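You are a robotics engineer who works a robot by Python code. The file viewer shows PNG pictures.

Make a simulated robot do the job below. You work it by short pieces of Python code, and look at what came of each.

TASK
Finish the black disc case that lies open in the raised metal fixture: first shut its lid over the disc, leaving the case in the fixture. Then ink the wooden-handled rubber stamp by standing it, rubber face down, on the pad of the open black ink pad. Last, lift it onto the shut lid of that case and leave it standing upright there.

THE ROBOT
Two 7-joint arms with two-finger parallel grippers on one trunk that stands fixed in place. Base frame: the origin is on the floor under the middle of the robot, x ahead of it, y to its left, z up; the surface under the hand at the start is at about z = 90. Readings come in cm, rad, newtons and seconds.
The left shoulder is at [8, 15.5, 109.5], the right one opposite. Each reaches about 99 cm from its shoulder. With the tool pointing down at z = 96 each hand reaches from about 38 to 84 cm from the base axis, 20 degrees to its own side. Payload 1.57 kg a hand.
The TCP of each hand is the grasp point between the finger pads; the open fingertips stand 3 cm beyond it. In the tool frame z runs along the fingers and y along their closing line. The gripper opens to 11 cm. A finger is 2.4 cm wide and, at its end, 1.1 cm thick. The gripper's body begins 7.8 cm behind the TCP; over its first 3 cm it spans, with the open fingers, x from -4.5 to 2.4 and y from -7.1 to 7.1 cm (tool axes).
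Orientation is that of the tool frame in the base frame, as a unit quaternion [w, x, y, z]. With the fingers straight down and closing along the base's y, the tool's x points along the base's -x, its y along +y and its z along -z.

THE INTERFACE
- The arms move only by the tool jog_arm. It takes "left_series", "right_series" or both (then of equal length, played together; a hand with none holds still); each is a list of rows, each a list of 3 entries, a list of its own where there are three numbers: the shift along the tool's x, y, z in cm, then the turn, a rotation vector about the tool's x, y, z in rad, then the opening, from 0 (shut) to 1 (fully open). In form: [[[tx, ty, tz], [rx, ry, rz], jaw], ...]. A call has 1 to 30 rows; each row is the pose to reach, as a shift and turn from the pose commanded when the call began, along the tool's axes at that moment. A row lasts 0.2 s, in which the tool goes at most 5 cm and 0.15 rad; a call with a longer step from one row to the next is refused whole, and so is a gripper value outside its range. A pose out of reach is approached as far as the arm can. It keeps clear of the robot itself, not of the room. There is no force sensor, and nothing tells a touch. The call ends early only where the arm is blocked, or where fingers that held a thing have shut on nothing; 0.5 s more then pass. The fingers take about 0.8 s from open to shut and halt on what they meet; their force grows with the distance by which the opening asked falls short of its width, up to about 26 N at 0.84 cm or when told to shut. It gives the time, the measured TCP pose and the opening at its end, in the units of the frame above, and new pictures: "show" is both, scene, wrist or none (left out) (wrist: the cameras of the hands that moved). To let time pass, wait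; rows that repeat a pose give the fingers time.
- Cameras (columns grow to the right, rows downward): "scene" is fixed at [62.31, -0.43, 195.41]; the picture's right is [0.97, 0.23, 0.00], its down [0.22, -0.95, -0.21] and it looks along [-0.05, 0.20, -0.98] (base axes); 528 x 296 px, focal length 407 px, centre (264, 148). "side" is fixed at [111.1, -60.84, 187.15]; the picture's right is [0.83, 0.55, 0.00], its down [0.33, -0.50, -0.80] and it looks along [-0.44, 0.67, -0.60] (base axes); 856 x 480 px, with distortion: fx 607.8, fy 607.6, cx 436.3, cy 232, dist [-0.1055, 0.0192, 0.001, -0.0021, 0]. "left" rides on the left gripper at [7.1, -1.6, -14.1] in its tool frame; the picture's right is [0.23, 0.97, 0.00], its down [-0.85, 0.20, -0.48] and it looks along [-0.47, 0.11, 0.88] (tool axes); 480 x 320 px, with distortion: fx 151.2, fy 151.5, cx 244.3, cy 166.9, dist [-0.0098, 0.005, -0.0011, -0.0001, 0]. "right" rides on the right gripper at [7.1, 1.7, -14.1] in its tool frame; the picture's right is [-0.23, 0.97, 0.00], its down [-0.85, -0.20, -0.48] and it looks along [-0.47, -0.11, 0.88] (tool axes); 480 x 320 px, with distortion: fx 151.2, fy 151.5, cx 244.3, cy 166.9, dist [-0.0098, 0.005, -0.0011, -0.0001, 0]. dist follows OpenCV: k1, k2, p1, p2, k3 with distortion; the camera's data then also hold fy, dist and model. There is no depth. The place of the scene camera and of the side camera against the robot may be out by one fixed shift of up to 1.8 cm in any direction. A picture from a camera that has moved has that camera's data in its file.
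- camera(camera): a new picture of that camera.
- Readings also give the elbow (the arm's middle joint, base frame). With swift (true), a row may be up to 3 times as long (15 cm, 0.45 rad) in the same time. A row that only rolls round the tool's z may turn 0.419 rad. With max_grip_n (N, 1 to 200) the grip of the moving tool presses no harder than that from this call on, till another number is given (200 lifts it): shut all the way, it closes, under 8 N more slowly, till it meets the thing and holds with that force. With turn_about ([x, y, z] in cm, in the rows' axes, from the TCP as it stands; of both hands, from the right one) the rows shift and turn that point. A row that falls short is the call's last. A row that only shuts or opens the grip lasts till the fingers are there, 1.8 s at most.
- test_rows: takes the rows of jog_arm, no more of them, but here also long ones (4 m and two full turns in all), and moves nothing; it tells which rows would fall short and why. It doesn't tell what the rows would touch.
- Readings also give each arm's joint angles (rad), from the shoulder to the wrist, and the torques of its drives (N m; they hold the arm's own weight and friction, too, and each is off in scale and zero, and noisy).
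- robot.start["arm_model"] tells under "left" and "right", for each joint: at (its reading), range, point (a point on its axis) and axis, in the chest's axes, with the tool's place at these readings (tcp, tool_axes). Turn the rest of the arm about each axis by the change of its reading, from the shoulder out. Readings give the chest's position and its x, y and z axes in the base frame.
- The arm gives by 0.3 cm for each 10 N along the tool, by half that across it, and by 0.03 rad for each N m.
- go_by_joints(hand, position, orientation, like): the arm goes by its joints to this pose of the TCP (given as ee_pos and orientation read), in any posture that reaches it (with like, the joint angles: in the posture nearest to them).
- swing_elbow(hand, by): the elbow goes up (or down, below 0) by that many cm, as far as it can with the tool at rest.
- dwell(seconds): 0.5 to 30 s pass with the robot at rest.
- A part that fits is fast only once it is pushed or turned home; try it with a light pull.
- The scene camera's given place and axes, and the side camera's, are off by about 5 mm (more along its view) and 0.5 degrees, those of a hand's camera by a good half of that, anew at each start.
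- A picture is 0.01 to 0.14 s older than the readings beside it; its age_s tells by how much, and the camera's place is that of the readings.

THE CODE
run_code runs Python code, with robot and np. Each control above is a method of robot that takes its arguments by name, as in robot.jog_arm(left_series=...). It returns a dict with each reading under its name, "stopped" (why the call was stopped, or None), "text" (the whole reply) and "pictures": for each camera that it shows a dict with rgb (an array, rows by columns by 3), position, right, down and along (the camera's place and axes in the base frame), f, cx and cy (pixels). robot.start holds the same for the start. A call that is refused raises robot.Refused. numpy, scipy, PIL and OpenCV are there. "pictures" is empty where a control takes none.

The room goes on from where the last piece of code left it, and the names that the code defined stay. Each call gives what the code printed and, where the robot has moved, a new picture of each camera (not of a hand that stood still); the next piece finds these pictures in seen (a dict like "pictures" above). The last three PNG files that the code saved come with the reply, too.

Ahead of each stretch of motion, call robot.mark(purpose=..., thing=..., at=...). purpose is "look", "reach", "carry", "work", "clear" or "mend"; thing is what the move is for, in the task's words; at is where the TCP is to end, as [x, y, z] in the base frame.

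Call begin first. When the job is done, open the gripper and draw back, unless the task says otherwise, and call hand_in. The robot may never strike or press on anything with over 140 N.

Request:
begin()

```text
The code runs in /workdir/runs/start0.
t: 0.0
left_ee_pos: [44.18, 26.46, 138.34]
left_orientation: [-0.001, 0.0, 1.0, 0.0]
left_opening: 11.0
left_joint angles: [-0.051, 0.007, -0.113, 1.23, -0.168, 1.888, -0.117]
left_joint torques: [-1.2, -8.47, 1.12, -7.85, -0.05, 0.07, 0.14]
left_elbow: [12.25, 22.19, 147.92]
right_ee_pos: [50.28, -10.06, 129.29]
right_orientation: [-0.002, 0.001, 1.0, -0.001]
right_opening: 11.02
right_joint angles: [-0.283, 0.133, 0.003, 1.419, -0.155, 1.632, 0.281]
right_joint torques: [-1.59, -12.46, 0.28, -8.96, -0.23, 0.0, 0.04]
right_elbow: [16.58, -19.04, 147.88]
chest position: [8.33, 0.05, 109.35]
chest axes: [[1.0, 0.0004, -0.0025], [-0.0004, 1.0, -0.0003], [0.0025, 0.0003, 1.0]]
at 0 s; pictures: scene, right, left, side
```

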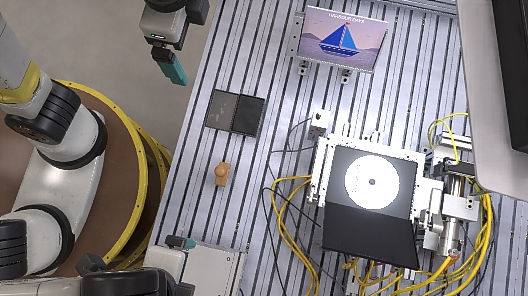

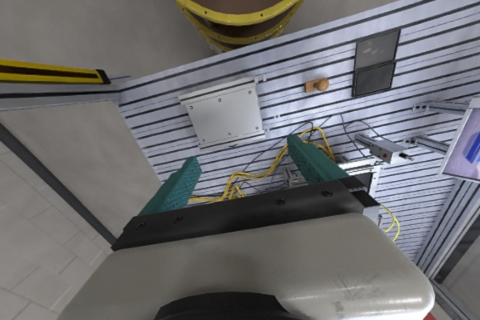

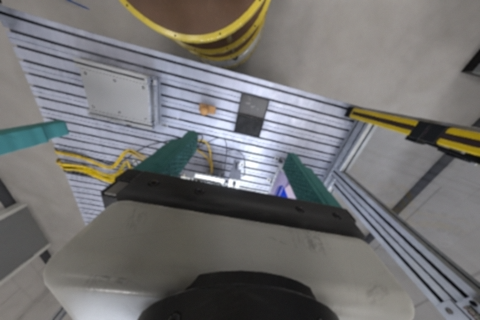

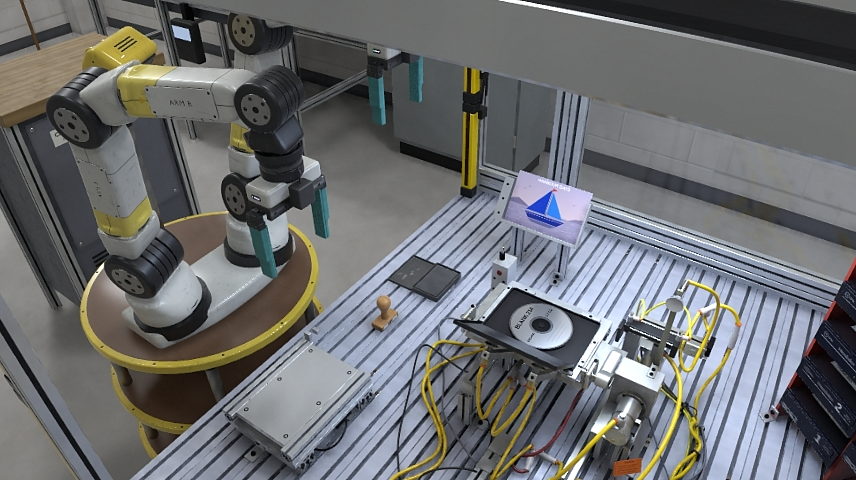

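```python
import cv2, json
from PIL import Image
S=robot.start
print(S.keys())
for k,p in S['pictures'].items():
    print(k,{a:(b if a!='rgb' else b.shape) for a,b in p.items()})
print(S['arm_model'])
def crop(p,box,sc,name):
    im=p['rgb'] if isinstance(p,dict) else p
    x0,y0,x1,y1=box
    c=cv2.resize(np.ascontiguousarray(im[y0:y1,x0:x1]),None,fx=sc,fy=sc,interpolation=cv2.INTER_CUBIC)
    Image.fromarray(c).save(name)
P=S['pictures']
crop(P['scene'],(290,100,490,296),6,'a.png')
crop(P['side'],(430,240,690,440),5,'b.png')
crop(P['side'],(350,235,490,345),8,'c.png')
```

```text
dict_keys(['stopped', 'text', 't', 'left_ee_pos', 'left_orientation', 'left_opening', 'left_joint angles', 'left_joint torques', 'left_elbow', 'right_ee_pos', 'right_orientation', 'right_opening', 'right_joint angles', 'right_joint torques', 'right_elbow', 'chest position', 'chest axes', 'pictures', 'arm_model'])
scene {'position': array([ 62.31,  -0.43, 195.41]), 'right': array([0.9742, 0.2257, 0.    ]), 'down': array([ 0.2207, -0.9528, -0.2085]), 'along': array([-0.0471,  0.2032, -0.978 ]), 'f': 406.6, 'cx': 264.0, 'cy': 148.0, 'age_s': 0.103, 'rgb': (296, 528, 3)}
right {'position': array([ 43.23,  -8.5 , 143.45]), 'right': array([ 0.2261,  0.9741, -0.0013]), 'down': array([ 0.8559, -0.198 ,  0.4777]), 'along': array([ 0.4651, -0.1091, -0.8786]), 'f': 151.2, 'cx': 244.3, 'cy': 166.9, 'fy': 151.5, 'dist': array([-0.0098,  0.005 , -0.0011, -0.0001,  0.    ]), 'model': 'radial', 'age_s': 0.106, 'rgb': (320, 480, 3)}
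left {'position': array([ 37.12,  24.72, 152.23]), 'right': array([-2.276e-01,  9.738e-01, -3.000e-04]), 'down': array([0.8557, 0.2002, 0.4772]), 'along': array([ 0.4648,  0.1084, -0.8788]), 'f': 151.2, 'cx': 244.3, 'cy': 166.9, 'fy': 151.5, 'dist': array([-0.0098,  0.005 , -0.0011, -0.0001,  0.    ]), 'model': 'radial', 'age_s': 0.082, 'rgb': (320, 480, 3)}
side {'position': array([111.1 , -60.84, 187.15]), 'right': array([0.8322, 0.5544, 0.    ]), 'down': array([ 0.3314, -0.4975, -0.8017]), 'along': array([-0.4445,  0.6672, -0.5978]), 'f': 607.8, 'cx': 436.3, 'cy': 232.0, 'fy': 607.6, 'dist': array([-0.1055,  0.0192,  0.001 , -0.0021,  0.    ]), 'model': 'radial', 'age_s': 0.081, 'rgb': (480, 856, 3)}
{'left': {'at': [-0.05079, 0.00663, -0.11414, 1.23063, -0.1672, 1.88845, -0.11676], 'range': [[-2.25147, 2.25147], [-1.46608, 2.05949], [-2.56563, 2.56563], [0.03491, 2.56563], [-2.86234, 2.86234], [-2.00713, 2.00713], [-3.00197, 3.00197]], 'point': [[-0.23, 13.08, -14.77], [-0.27, 15.47, 0.04], [-0.22, 17.33, 11.65], [3.74, 21.93, 38.7], [12.96, 23.66, 45.83], [35.24, 26.29, 53.3], [35.27, 26.29, 46.3]], 'axis': [[-0.0024, 0.159, 0.9873], [0.0511, 0.986, -0.1587], [-0.0041, -0.1587, -0.9873], [-0.0631, 0.9854, -0.1581], [-0.9422, -0.111, -0.3161], [-0.1169, 0.9931, -0.0002], [-0.004, -0.0003, 1.0]], 'slides': [False, False, False, False, False, False, False], 'tcp': [35.34, 26.29, 29.0], 'tool_axes': [[-1.0, -0.0005, -0.004], [-0.0005, 1.0, 0.0003], [0.004, 0.0003, -1.0]]}, 'right': {'at': [-0.28362, 0.13299, 0.00349, 1.41983, -0.15464, 1.63223, 0.28047], 'range': [[-2.25147, 2.25147], [-1.46608, 2.05949], [-2.56563, 2.56563], [0.03491, 2.56563], [-2.86234, 2.86234], [-2.00713, 2.00713], [-3.00197, 3.00197]], 'point': [[-0.23, -13.14, -14.78], [-0.27, -15.53, 0.03], [1.2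, -16.96, 11.61], [8.29, -19.15, 38.32], [18.89, -16.71, 42.85], [41.56, -10.17, 44.4], [41.59, -10.17, 37.4]], 'axis': [[0.0024, 0.1596, -0.9872], [-0.2801, 0.9478, 0.1525], [0.1248, -0.1216, 0.9847], [-0.2835, 0.9467, 0.1528], [0.9588, 0.2765, 0.0654], [-0.2771, 0.9608, -0.0009], [0.004, 0.0002, -1.0]], 'slides': [False, False, False, False, False, False, False], 'tcp': [41.66, -10.17, 20.1], 'tool_axes': [[-1.0, -0.0003, -0.004], [-0.0003, 1.0, 0.0002], [0.004, 0.0002, -1.0]]}}
at 0 s; pictures: a.png, b.png, c.png
```

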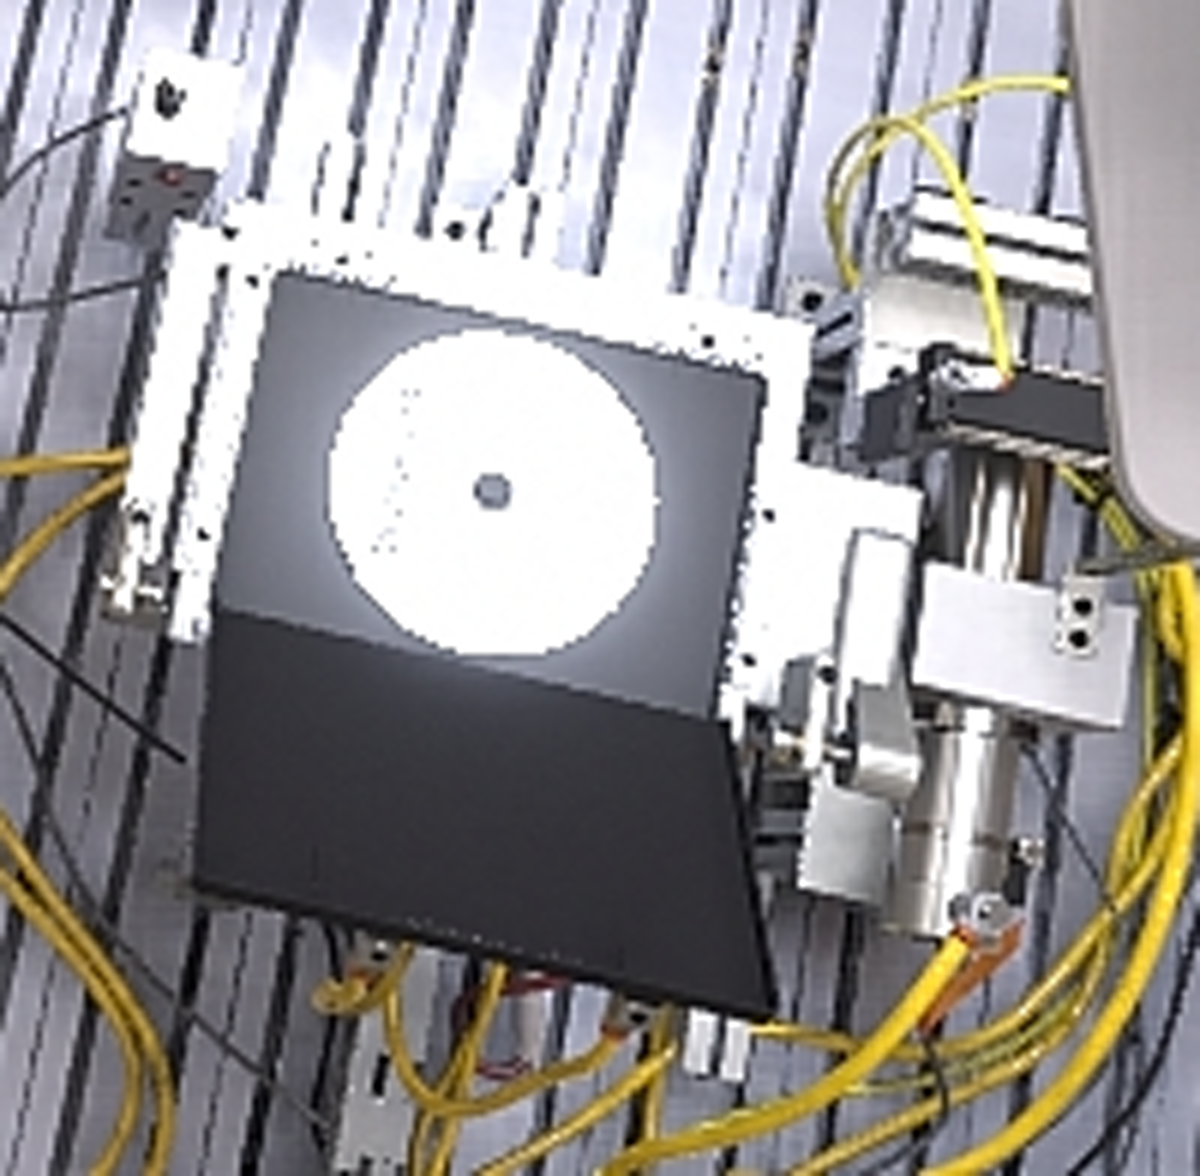

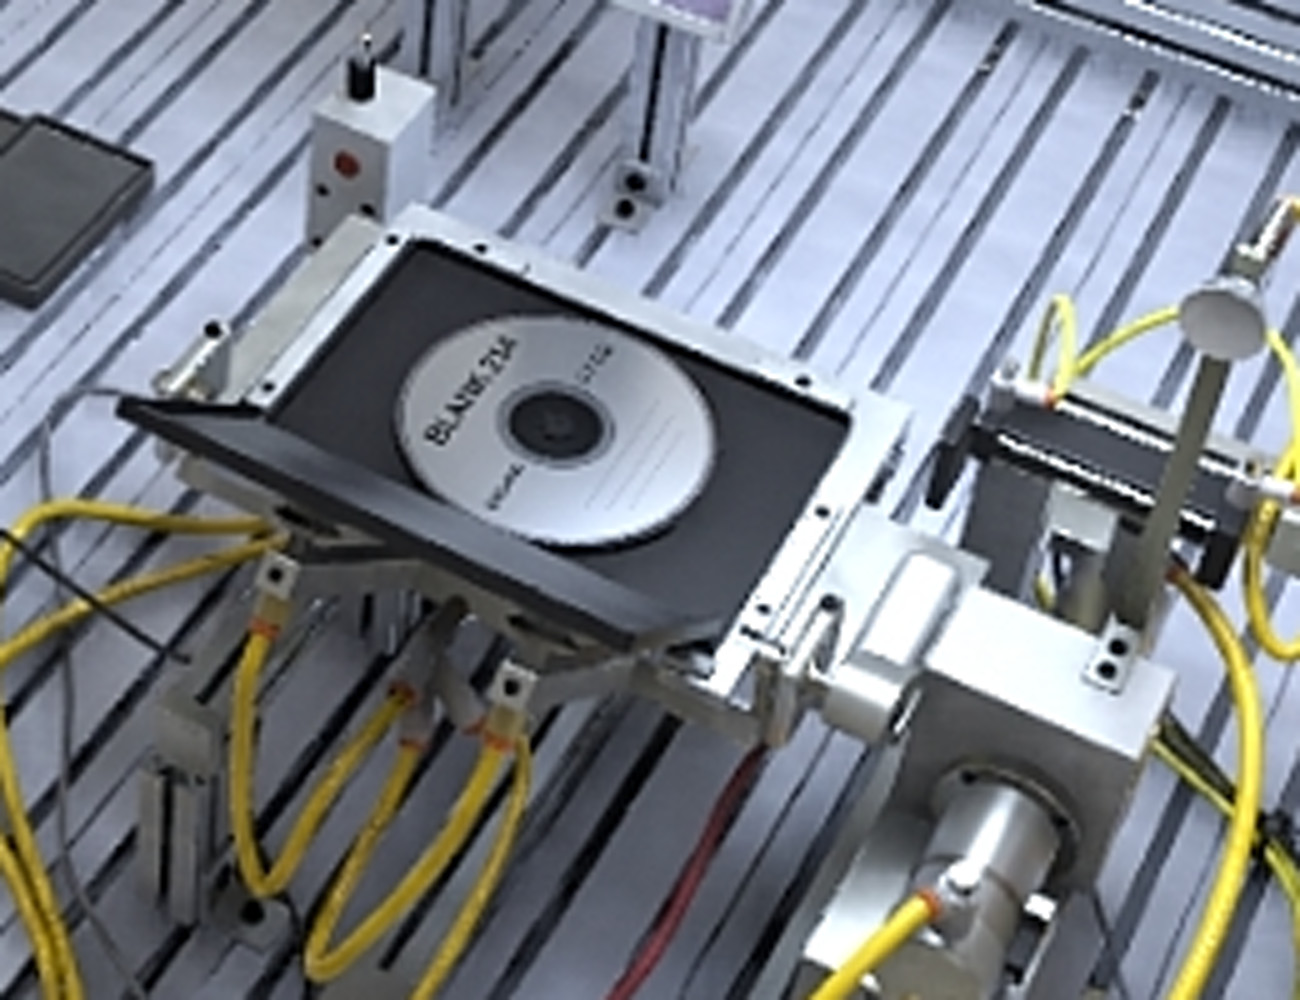

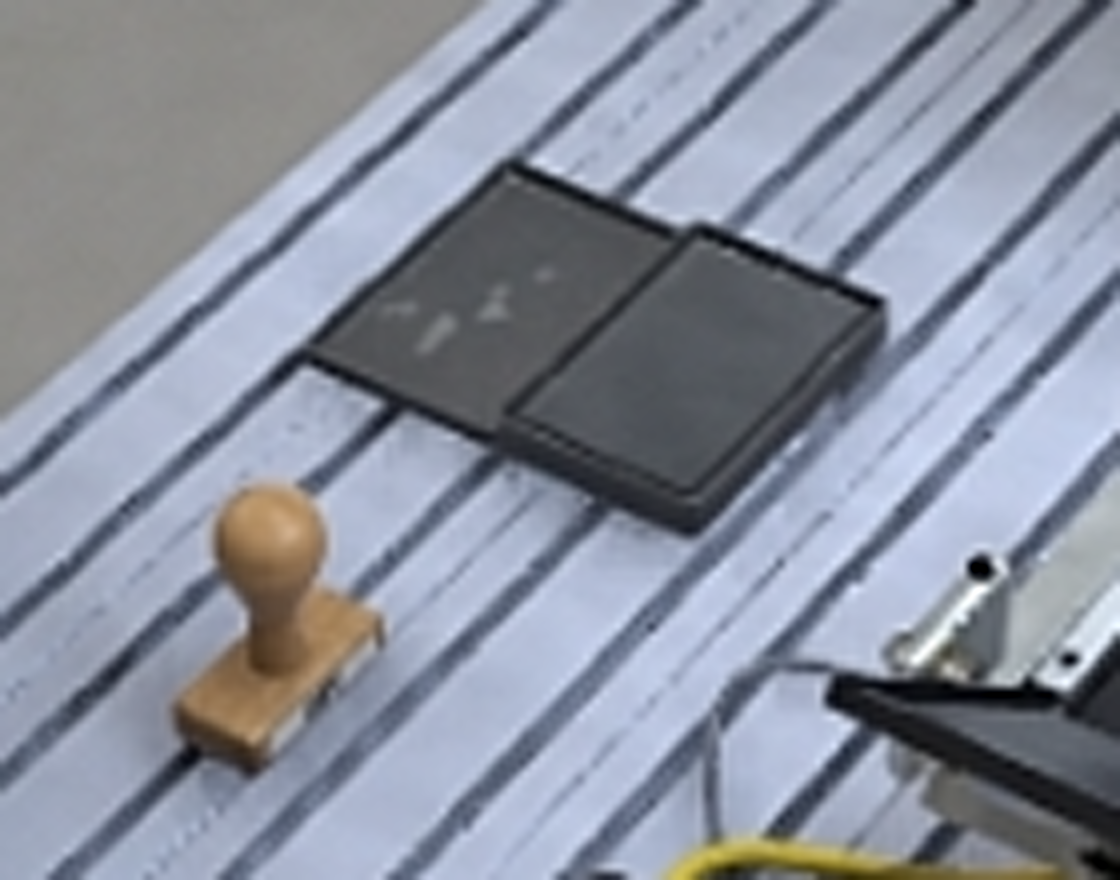

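```python
from scipy.spatial.transform import Rotation as Rot, Slerp
def Kof(p): return np.array([[p['f'],0,p['cx']],[0,p.get('fy',p['f']),p['cy']],[0,0,1.]])
def Dof(p): return np.array(p['dist'],float) if p.get('dist') is not None else np.zeros(5)
def Rof(p): return np.array([p['right'],p['down'],p['along']],float)
def ray(p,uv):
    n=cv2.undistortPoints(np.array([[uv]],float),Kof(p),Dof(p))[0,0]
    d=Rof(p).T@np.array([n[0],n[1],1.]); return np.array(p['position'],float),d/np.linalg.norm(d)
def proj(p,X):
    X=np.atleast_2d(np.array(X,float)); c=(X-p['position'])@Rof(p).T
    return cv2.projectPoints(c,np.zeros(3),np.zeros(3),Kof(p),Dof(p))[0][:,0]
def atz(p,uv,z):
    o,d=ray(p,uv); return o+d*(z-o[2])/d[2]
def tri(obs):
    A=np.zeros((3,3));b=np.zeros(3);rs=[ray(p,uv) for p,uv in obs]
    for o,d in rs:
        M=np.eye(3)-np.outer(d,d);A+=M;b+=M@o
    X=np.linalg.solve(A,b)
    return X,[round(float(np.linalg.norm(np.cross(X-o,d))),2) for o,d in rs]
def un(box,sc,uv): return (box[0]+(uv[0]+.5)/sc-.5, box[1]+(uv[1]+.5)/sc-.5)
np.set_printoptions(precision=2,suppress=True)
A=lambda u,v:un((290,100),6,(u,v)); B=lambda u,v:un((430,240),5,(u,v)); C=lambda u,v:un((350,235),8,(u,v))
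pts={'hub':(A(492,490),B(556,425)),'farL':(A(274,272),B(420,238)),'farR':(A(765,377),B(853,412)),
'lidL':(A(193,886),B(118,405)),'lidR':(A(775,1020),B(637,650)),'hingeL':(A(215,612),B(265,412)),'hingeR':(A(722,722),B(727,640)),
'screwL':(A(203,535),B(268,387)),'screwL2':(A(252,281),B(391,240)),'screwR':(A(768,515),B(822,512)),'screwR2':(A(748,660),B(763,608)),'screwfar':(A(709,341),B(803,381)),'red':(A(172,176),B(347,163))}
for k,(a,b) in pts.items(): print(k,*tri([(P['scene'],a),(P['side'],b)]))
crop(P['scene'],(190,75,290,200),8,'a.png')
crop(P['right'],(280,10,480,200),6,'b.png')
crop(P['left'],(170,70,320,210),7,'c.png')
```

```text
hub [ 82.94  16.25 106.14] [0.14, 0.14]
farL [ 73.69  22.61 106.1 ] [0.28, 0.28]
farR [ 92.08  22.69 106.38] [0.2, 0.2]
lidL [ 73.72  -0.09 115.77] [0.22, 0.22]
lidR [ 92.45   0.01 115.44] [0.21, 0.21]
hingeL [ 73.93   9.59 107.4 ] [0.39, 0.39]
hingeR [ 92.51   9.87 106.3 ] [0.24, 0.24]
screwL [ 72.91  12.23 106.  ] [0.11, 0.11]
screwL2 [ 72.85  22.01 106.06] [0.15, 0.15]
screwR [ 93.01  17.65 106.06] [0.14, 0.14]
screwR2 [ 93.04  12.22 106.09] [0.1, 0.1]
screwfar [ 89.84  23.57 106.11] [0.11, 0.11]
red [ 69.08  25.31 105.99] [0.09, 0.09]
at 0 s; pictures: a.png, b.png, c.png
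```

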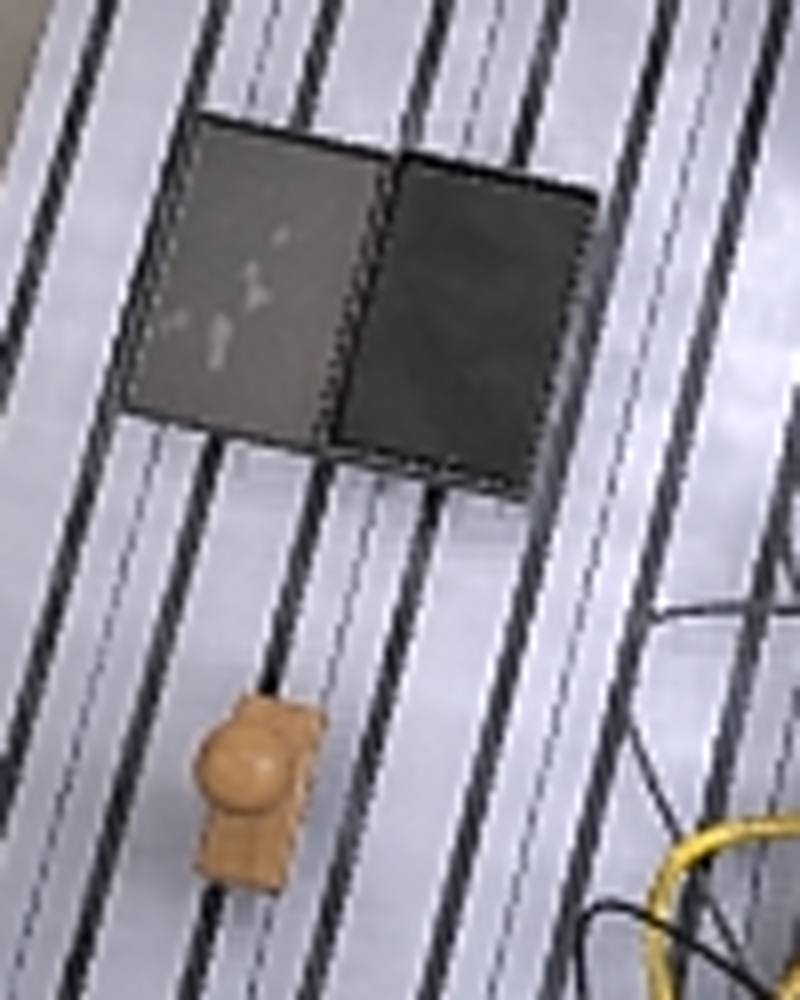

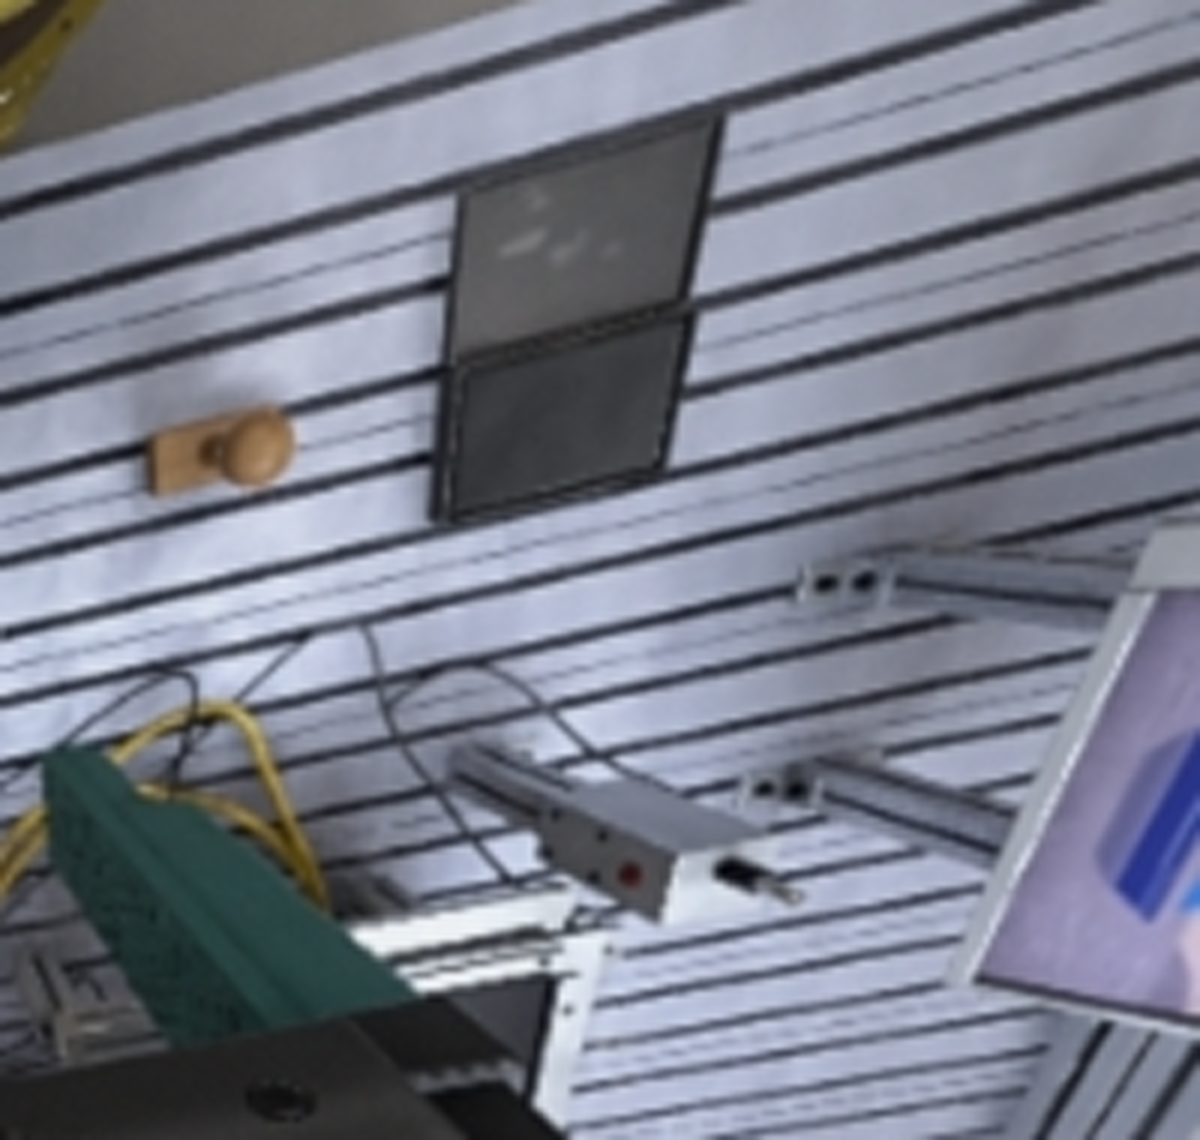

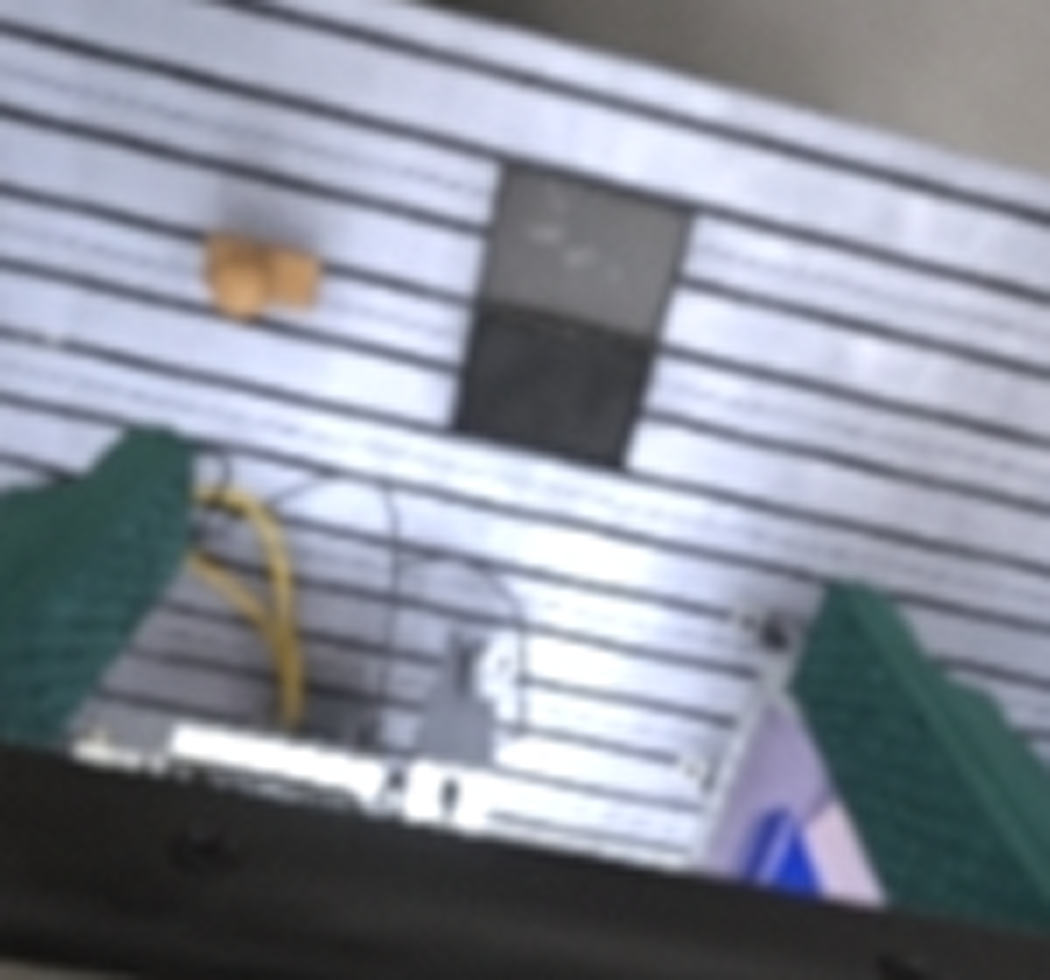

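```python
A2=lambda u,v:un((190,75),8,(u,v)); R2=lambda u,v:un((280,10),6,(u,v)); L2=lambda u,v:un((170,70),7,(u,v))
q={'knob':(A2(245,767),C(271,538),R2(256,447),L2(238,286)),
'lid_far':(A2(195,111),C(512,157),R2(727,113),L2(695,207)),
'lid_near':(A2(120,410),C(303,353),R2(458,190),L2(503,163)),
'pad_far':(A2(600,190),C(886,300),R2(667,470),L2(624,470)),
'pad_near':(A2(528,492),C(697,503),R2(445,523),L2(453,428)),
'spot':(A2(219,342),C(437,333),R2(523,243),L2(545,233)),
'spot2':(A2(281,236),C(545,273),R2(612,249),L2(617,270)),
'red':(A(172,176),B(347,163),R2(629,874),None),
'screwL2':(A(252,281),B(391,240),R2(560,960),None),
'farL':(A(274,272),B(420,238),R2(556,977),None)}
for k,(a,b,c,d) in q.items():
    X,e=tri([(P['scene'],a),(P['side'],b)])
    s=f'{k} fixed {X} {e}'
    if d: 
        Y,e=tri([(P['right'],c),(P['left'],d)]); s+=f' hands {Y} {e} diff {Y-X}'
    s+=f" right at z {atz(P['right'],c,X[2])}"
    print(s)
crop(P['side'],(230,150,350,290),8,'a.png')
crop(P['side'],(350,35,450,135),8,'b.png')
crop(P['scene'],(130,0,220,100),8,'c.png')
for h in ['left','right']:
    p=np.array(S[h+'_ee_pos'])
    for s in (-1,1):
        X=p+[0,s*6.05,-3]; print(h,s,proj(P['scene'],X),proj(P['side'],X))
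```

```text
knob fixed [48.58 12.21 97.27] [0.19, 0.19] hands [48.06 12.5  95.86] [0.1, 0.1] diff [-0.52  0.29 -1.4 ] right at z [47.82 11.86 97.27]
lid_far fixed [40.81 34.   92.32] [0.25, 0.25] hands [39.82 34.73 90.68] [0.17, 0.17] diff [-1.    0.73 -1.65] right at z [40.09 33.41 92.32]
lid_near fixed [40.84 23.43 91.95] [0.13, 0.13] hands [39.95 24.27 89.61] [0.02, 0.02] diff [-0.89  0.83 -2.35] right at z [40.08 22.83 91.95]
pad_far fixed [54.59 34.07 92.95] [0.13, 0.13] hands [54.15 34.79 91.51] [0.03, 0.03] diff [-0.43  0.71 -1.44] right at z [53.88 33.59 92.95]
pad_near fixed [54.69 23.6  92.87] [0.22, 0.22] hands [54.25 24.49 90.81] [0.08, 0.08] diff [-0.44  0.88 -2.06] right at z [53.9  23.22 92.87]
spot fixed [43.45 26.51 91.77] [0.19, 0.19] hands [42.75 27.24 90.02] [0.03, 0.03] diff [-0.7   0.74 -1.75] right at z [42.74 26.07 91.77]
spot2 fixed [44.56 30.53 91.81] [0.2, 0.2] hands [43.84 31.63 89.63] [0.1, 0.1] diff [-0.72  1.1  -2.17] right at z [43.91 30.03 91.81]
red fixed [ 69.08  25.31 105.99] [0.09, 0.09] right at z [ 68.18  24.75 105.99]
screwL2 fixed [ 72.85  22.01 106.06] [0.15, 0.15] right at z [ 72.18  22.4  106.06]
farL fixed [ 73.69  22.61 106.1 ] [0.28, 0.28] right at z [ 73.11  22.35 106.1 ]
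left -1 [[181.46  75.82]] [[380.19 121.16]]
left 1 [[201.27   7.79]] [[416.89  98.98]]
right -1 [[168.52 315.05]] [[269.15 273.33]]
right 1 [[188.47 239.45]] [[321.98 234.19]]
at 0 s; pictures: a.png, b.png, c.png
```

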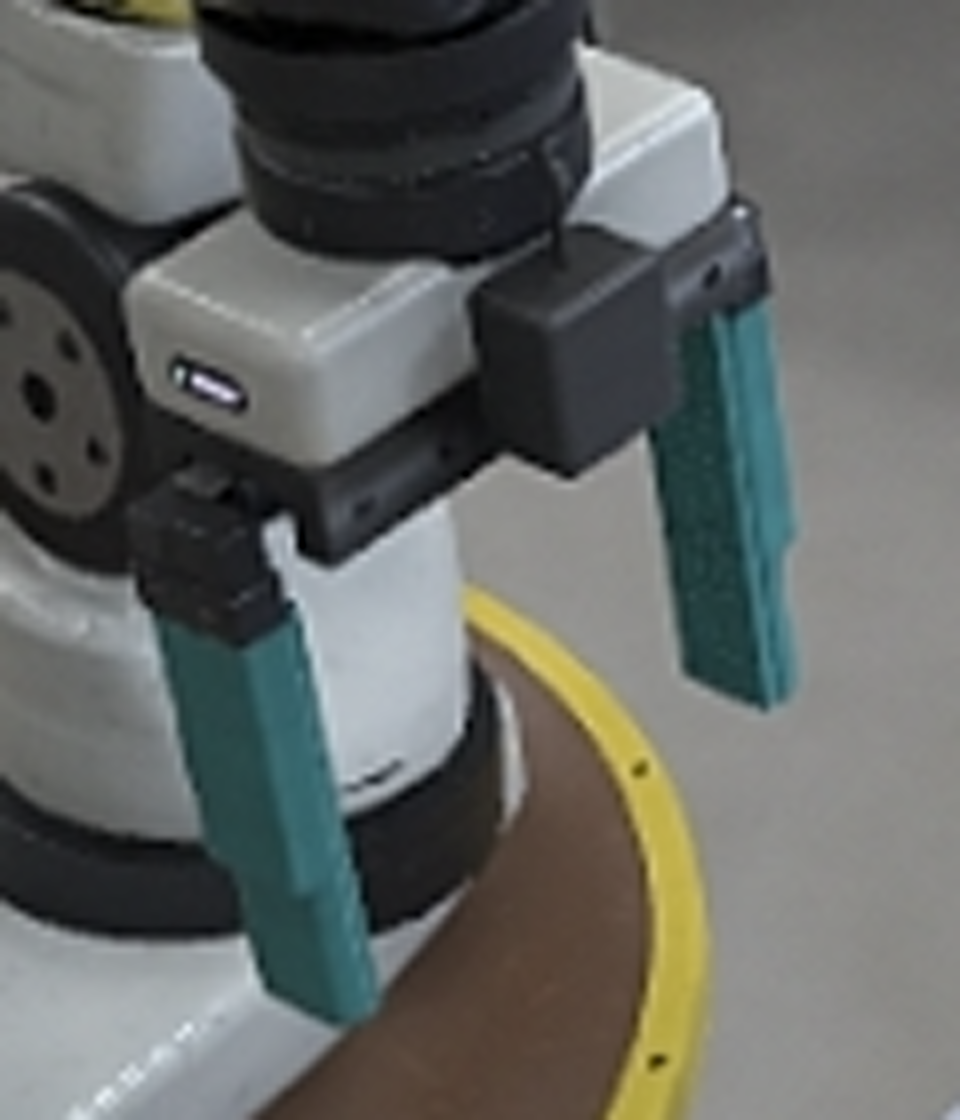

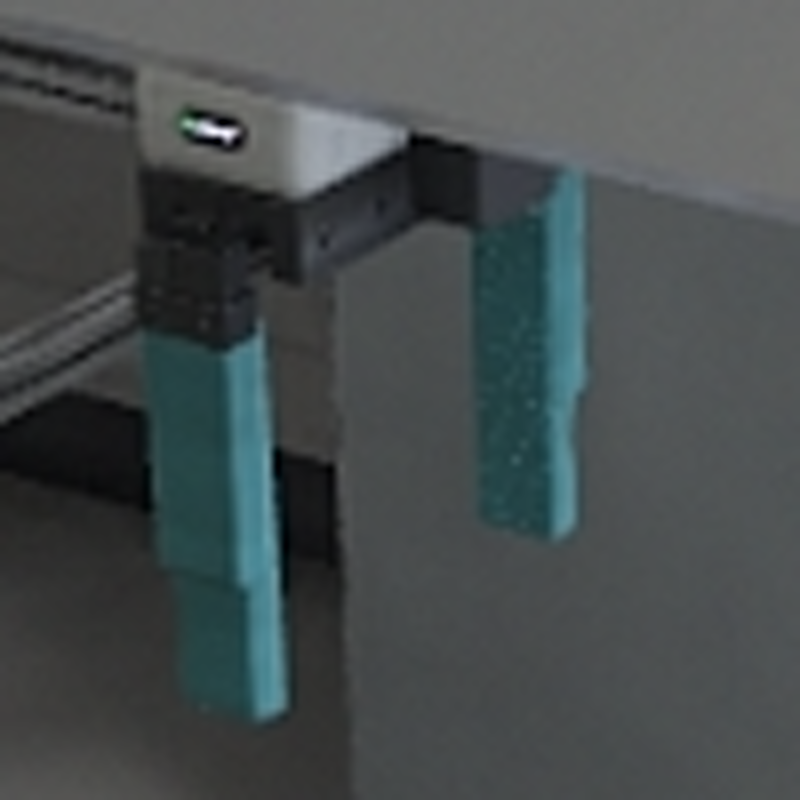

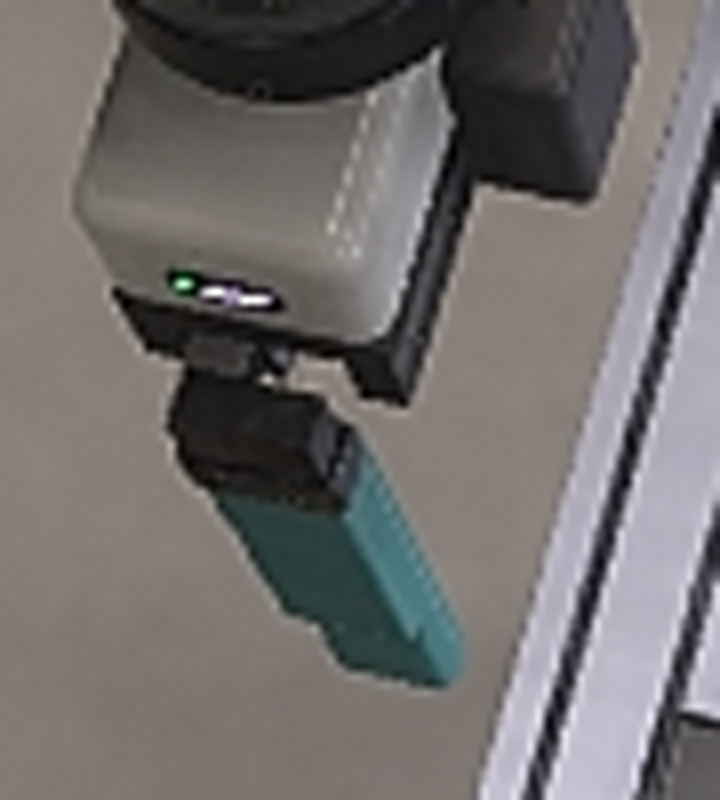

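```python
from scipy.optimize import least_squares
Sa=lambda u,v:un((230,150),8,(u,v)); Sb=lambda u,v:un((350,35),8,(u,v)); Sc=lambda u,v:un((130,0),8,(u,v))
pl=np.array(S['left_ee_pos']);pr=np.array(S['right_ee_pos'])
known=[('scene',Sc(342,668),pl+[-1.2,-6.6,-3]),('scene',Sc(448,689),pl+[1.2,-6.6,-3]),
('side',Sb(184,706),pl+[-1.2,-6.6,-3]),('side',Sb(256,724),pl+[1.2,-6.6,-3]),('side',Sb(481,522),pl+[-1.2,5.5,-3]),('side',Sb(555,541),pl+[1.2,5.5,-3]),
('side',Sa(266,990),pr+[-1.2,-6.6,-3]),('side',Sa(345,1025),pr+[1.2,-6.6,-3]),('side',Sa(686,675),pr+[-1.2,5.5,-3]),('side',Sa(767,712),pr+[1.2,5.5,-3])]
print(tri([(P['scene'],known[0][1]),(P['side'],known[2][1])]),known[0][2])
print(tri([(P['scene'],known[1][1]),(P['side'],known[3][1])]),known[1][2])
names=['scene','side','right','left']
tracks={k:[(n,P[n],uv) for n,uv in zip(names,v) if uv is not None] for k,v in q.items() if k not in('screwL2',)}
for k in ['hub','screwL','screwL2','screwR','screwR2','screwfar']: tracks[k]=[('scene',P['scene'],pts[k][0]),('side',P['side'],pts[k][1])]
def adj(p,n,x):
    i=names.index(n); d=x[3+6*i:9+6*i]; R=Rof(p); p2=dict(p)
    p2['position']=np.array(p['position'])+R.T@d[:3]+(x[:3] if i<2 else 0)
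    R2_=Rot.from_rotvec(d[3:]).as_matrix()@R
    p2['right'],p2['down'],p2['along']=R2_
    return p2
def bundle():
    ks=list(tracks)
    x0=np.concatenate([np.zeros(27)]+[tri([(p,uv) for n,p,uv in tracks[k]])[0] for k in ks])
    def f(x):
        r=[x[:3]/1.0]
        for i in range(4):
            d=x[3+6*i:9+6*i]; s=1 if i<2 else .55
            r+=[d[:3]/(np.array([.3,.3,.5])*s),d[3:]/(.006*s)]
        for n,uv,X in known: r.append((proj(adj(P[n],n,x),X)[0]-uv)/.6)
        for j,k in enumerate(ks):
            for n,p,uv in tracks[k]: r.append((proj(adj(p,n,x),x[27+3*j:30+3*j])[0]-uv)/.5)
        return np.concatenate(r)
    s=least_squares(f,x0,loss='soft_l1')
    return s.x[:27],{k:s.x[27+3*j:30+3*j] for j,k in enumerate(ks)},s
cx,W,s=bundle()
print(cx[:3],cx[3:].reshape(4,6)*[1,1,1,57,57,57],s.cost)
for k in W: print(k,W[k])
Q={n:adj(P[n],n,cx) for n in names}
for k,(a,b) in pts.items(): print(k,*tri([(Q['scene'],a),(Q['side'],b)]))
crop(P['side'],(440,295,540,375),12,'a.png')
crop(P['side'],(510,325,610,405),12,'b.png')
crop(P['side'],(0,0,856,480),2,'c.png')
```

```text
(array([ 43.22,  19.04, 135.29]), [0.16, 0.16]) [ 42.98  19.86 135.34]
(array([ 45.38,  19.05, 135.41]), [0.15, 0.15]) [ 45.38  19.86 135.34]
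[0.85 0.31 1.05] [[ 0.03 -0.25 -0.   -0.03  0.45 -0.09]
 [-0.03  0.09 -0.83  0.34  0.31 -0.24]
 [ 0.15  0.05 -0.11  0.   -0.14 -0.08]
 [ 0.06  0.07  0.    0.12 -0.06 -0.08]] 17.11287207454192
knob [48.13 12.8  96.12]
lid_far [40.03 35.15 90.79]
lid_near [40.06 24.38 90.34]
pad_far [54.26 35.13 91.63]
pad_near [54.29 24.58 91.36]
spot [42.81 27.46 90.35]
spot2 [43.92 31.66 90.24]
red [ 69.15  26.21 104.96]
farL [ 73.94  23.4  105.29]
hub [ 83.34  16.93 105.28]
screwL [ 73.1   12.82 105.17]
screwL2 [ 73.04  22.81 105.17]
screwR [ 93.6   18.36 105.15]
screwR2 [ 93.63  12.83 105.21]
screwfar [ 90.37  24.39 105.2 ]
hub [ 83.34  16.94 105.27] [0.0, 0.0]
farL [ 73.89  23.43 105.19] [0.12, 0.12]
farR [ 92.65  23.5  105.46] [0.08, 0.08]
lidL [ 73.99   0.28 115.29] [0.07, 0.07]
lidR [ 93.07   0.41 114.89] [0.11, 0.11]
hingeL [ 74.15  10.14 106.61] [0.25, 0.25]
hingeR [ 93.09  10.44 105.43] [0.14, 0.14]
screwL [ 73.1   12.83 105.16] [0.04, 0.04]
screwL2 [ 73.03  22.82 105.16] [0.02, 0.02]
screwR [ 93.6   18.37 105.15] [0.03, 0.03]
screwR2 [ 93.63  12.83 105.2 ] [0.01, 0.01]
screwfar [ 90.37  24.4  105.19] [0.03, 0.03]
red [ 69.18  26.19 105.06] [0.08, 0.08]
at 0 s; pictures: a.png, b.png, c.png
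```

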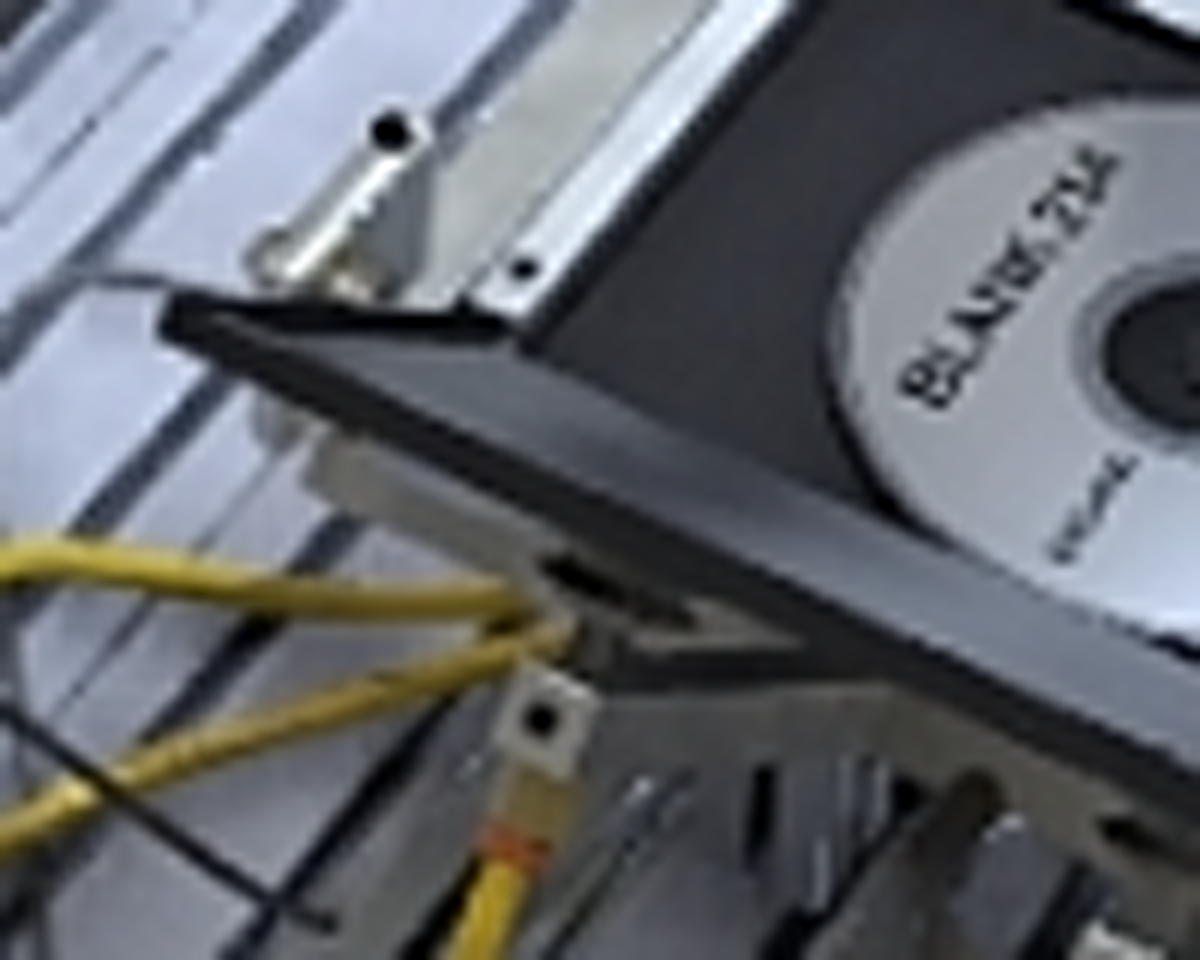

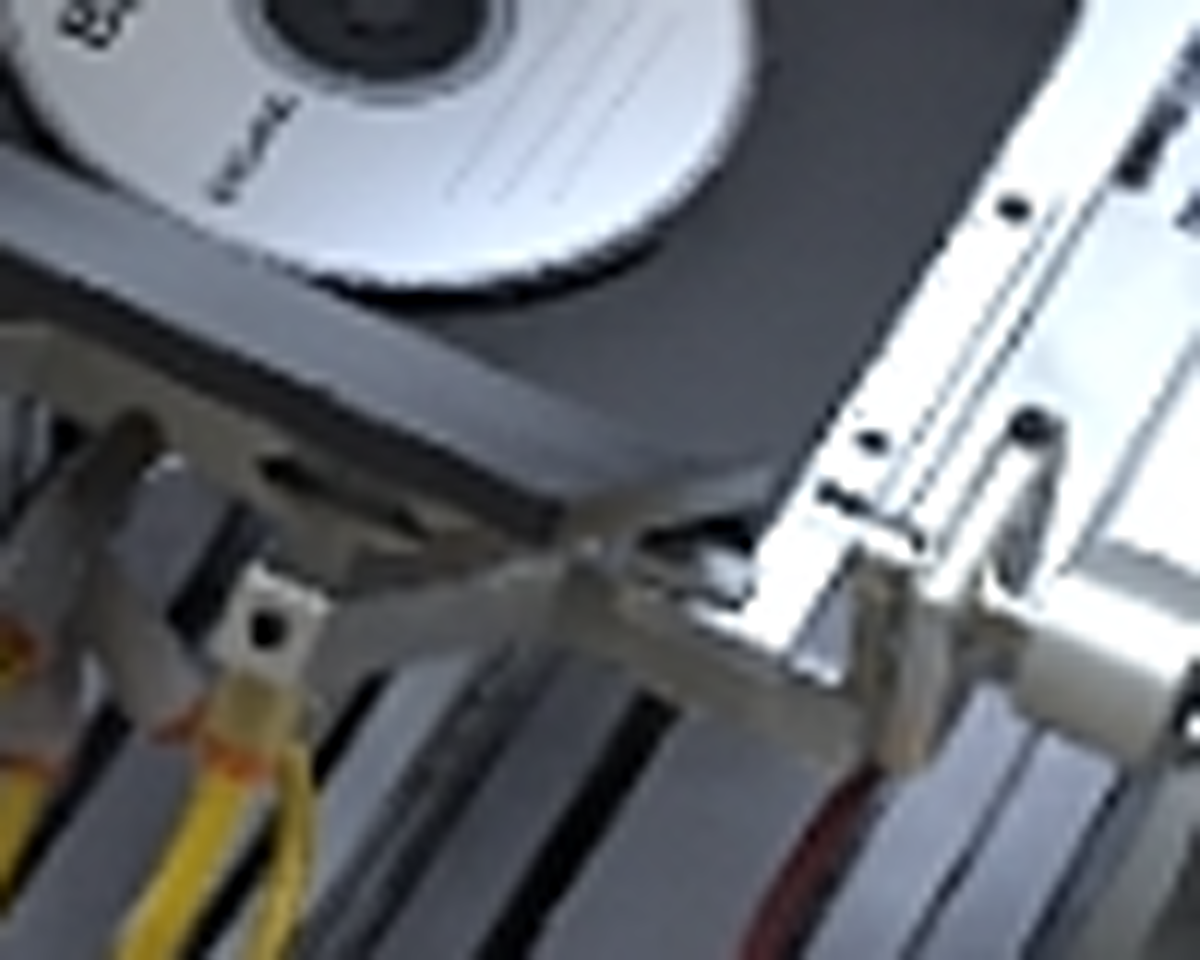

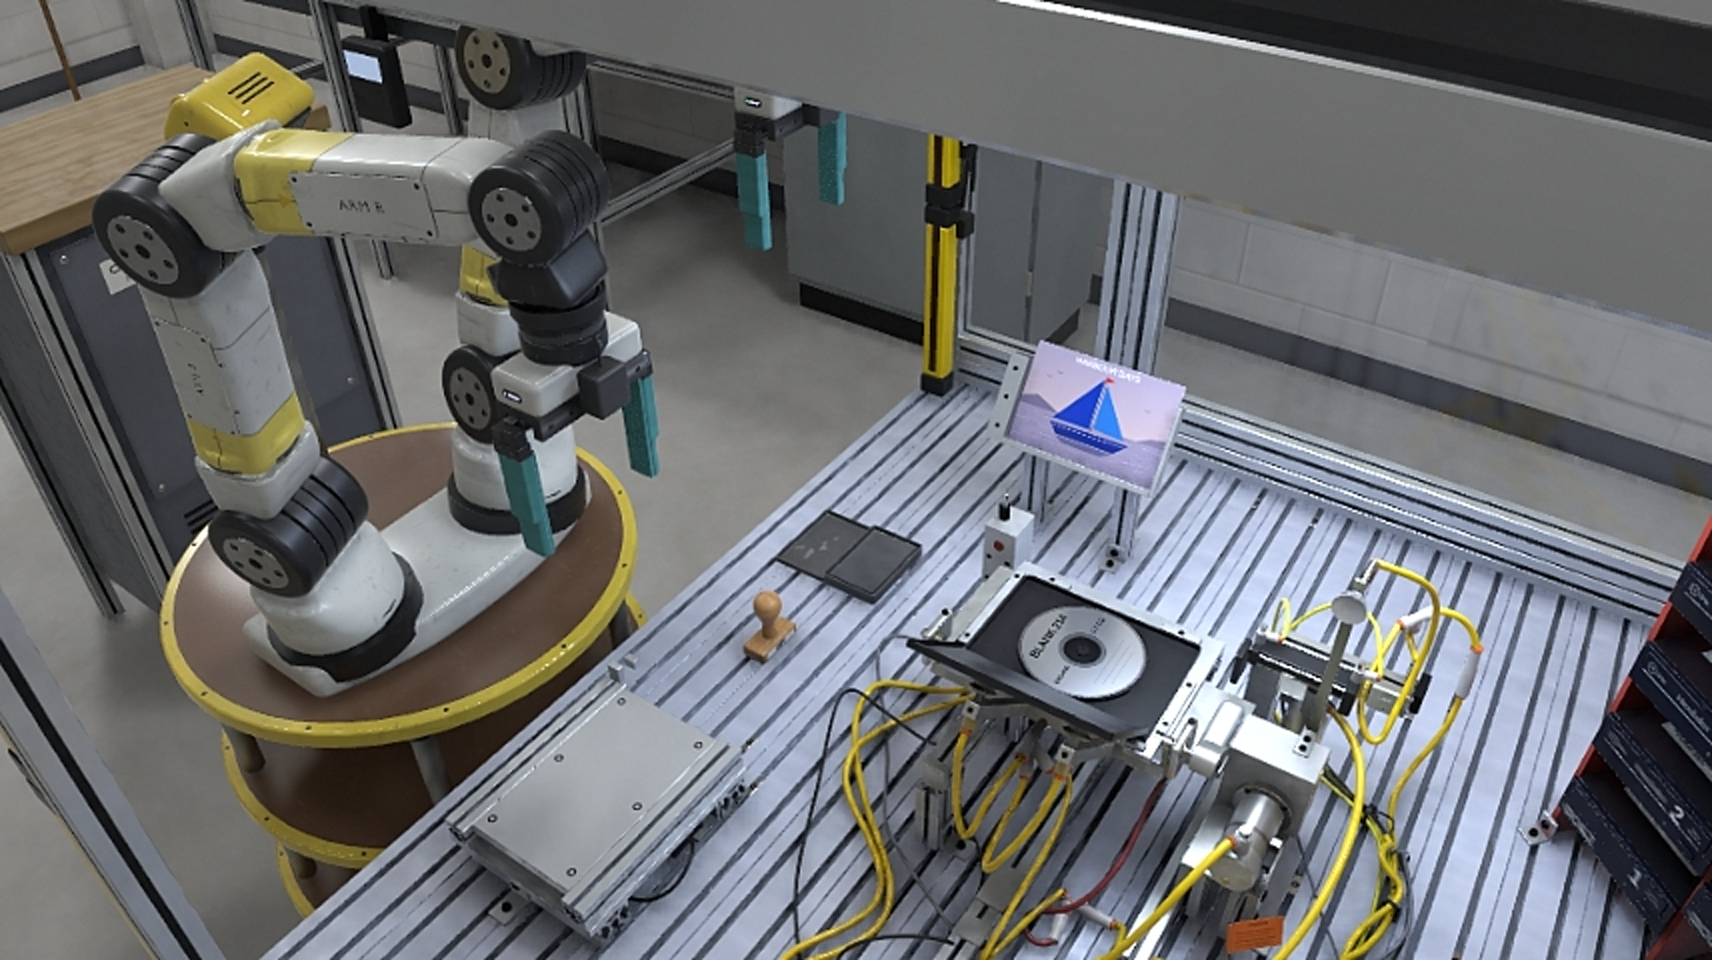

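```python
def T(a,b): return tri([(Q['scene'],a),(Q['side'],b)])
H=np.array([0,10.0,105.3])
def pol(X): 
    v=X-H; th=np.radians(135); return round(v[1]*np.cos(th)+v[2]*np.sin(th),2), round(-v[1]*np.sin(th)+v[2]*np.cos(th),2)
for k,(a,b) in {'fitL':(A(378,950),B(275,575)),'fitR':(A(637,1018),B(512,686)),'pivotL':(A(140,515),B(212,329)),'pivotR':(A(826,673),B(830,602)),'sensor top':(A(172,92),B(366,38)),'blk':(A(1078,638),B(1108,669))}.items():
    X,e=T(a,b);print(k,X,e,pol(X))
for k,(a,b) in {'st1':(A2(195,872),C(175,706)),'st2':(A2(280,888),C(257,748)),'st3':(A2(328,712),C(381,614)),'st4':(A2(247,693),C(315,585)),
 'pad1':(A2(340,436),C(513,412)),'pad2':(A2(522,476),C(688,485)),'pad3':(A2(592,205),C(868,308)),'pad4':(A2(408,167),C(700,238))}.items(): print(k,*T(a,b))
for n in ['scene','side','right']:
    print(n,np.linalg.norm(W['knob']-Q[n]['position']),(W['knob']-Q[n]['position'])@Q[n]['along'])
# average several pictures for less grain
def avg(cam,n=8):
    ims=[robot.camera(camera=cam)['pictures'][cam] for i in range(n)]
    p=dict(ims[-1]); p['rgb']=np.mean([i['rgb'] for i in ims],0).round().astype(np.uint8); return p
sd=avg('side')
g=(255*(sd['rgb']/255.)**.6).astype(np.uint8)
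crop(g,(445,300,595,400),9,'a.png')
crop(sd,(365,288,405,338),20,'b.png')
```

```text
fitL [ 80.82  -0.44 111.71] [0.04, 0.04] (np.float64(11.91), np.float64(2.85))
fitR [ 89.61  -0.59 111.95] [0.04, 0.04] (np.float64(12.19), np.float64(2.79))
pivotL [ 70.52  12.8  106.91] [0.02, 0.02] (np.float64(-0.84), np.float64(-3.12))
pivotR [ 95.89  12.79 106.96] [0.03, 0.03] (np.float64(-0.8), np.float64(-3.14))
sensor top [ 68.42  28.05 110.12] [0.19, 0.19] (np.float64(-9.36), np.float64(-16.17))
blk [105.17  16.31 105.71] [0.03, 0.03] (np.float64(-4.17), np.float64(-4.75))
st1 [46.73  9.74 91.38] [0.05, 0.05]
st2 [49.51  9.87 91.21] [0.04, 0.04]
st3 [49.59 15.71 91.63] [0.07, 0.07]
st4 [46.89 15.89 91.16] [0.07, 0.07]
pad1 [47.67 24.88 91.44] [0.1, 0.1]
pad2 [53.94 24.84 91.74] [0.09, 0.09]
pad3 [54.03 34.6  91.53] [0.12, 0.12]
pad4 [47.7  34.67 91.3 ] [0.01, 0.01]
scene 102.30329157811491 101.56001500289467
side 134.71030308297543 133.33286591062324
right 52.178766281895825 41.701678707520536
at 0 s; pictures: a.png, b.png
```

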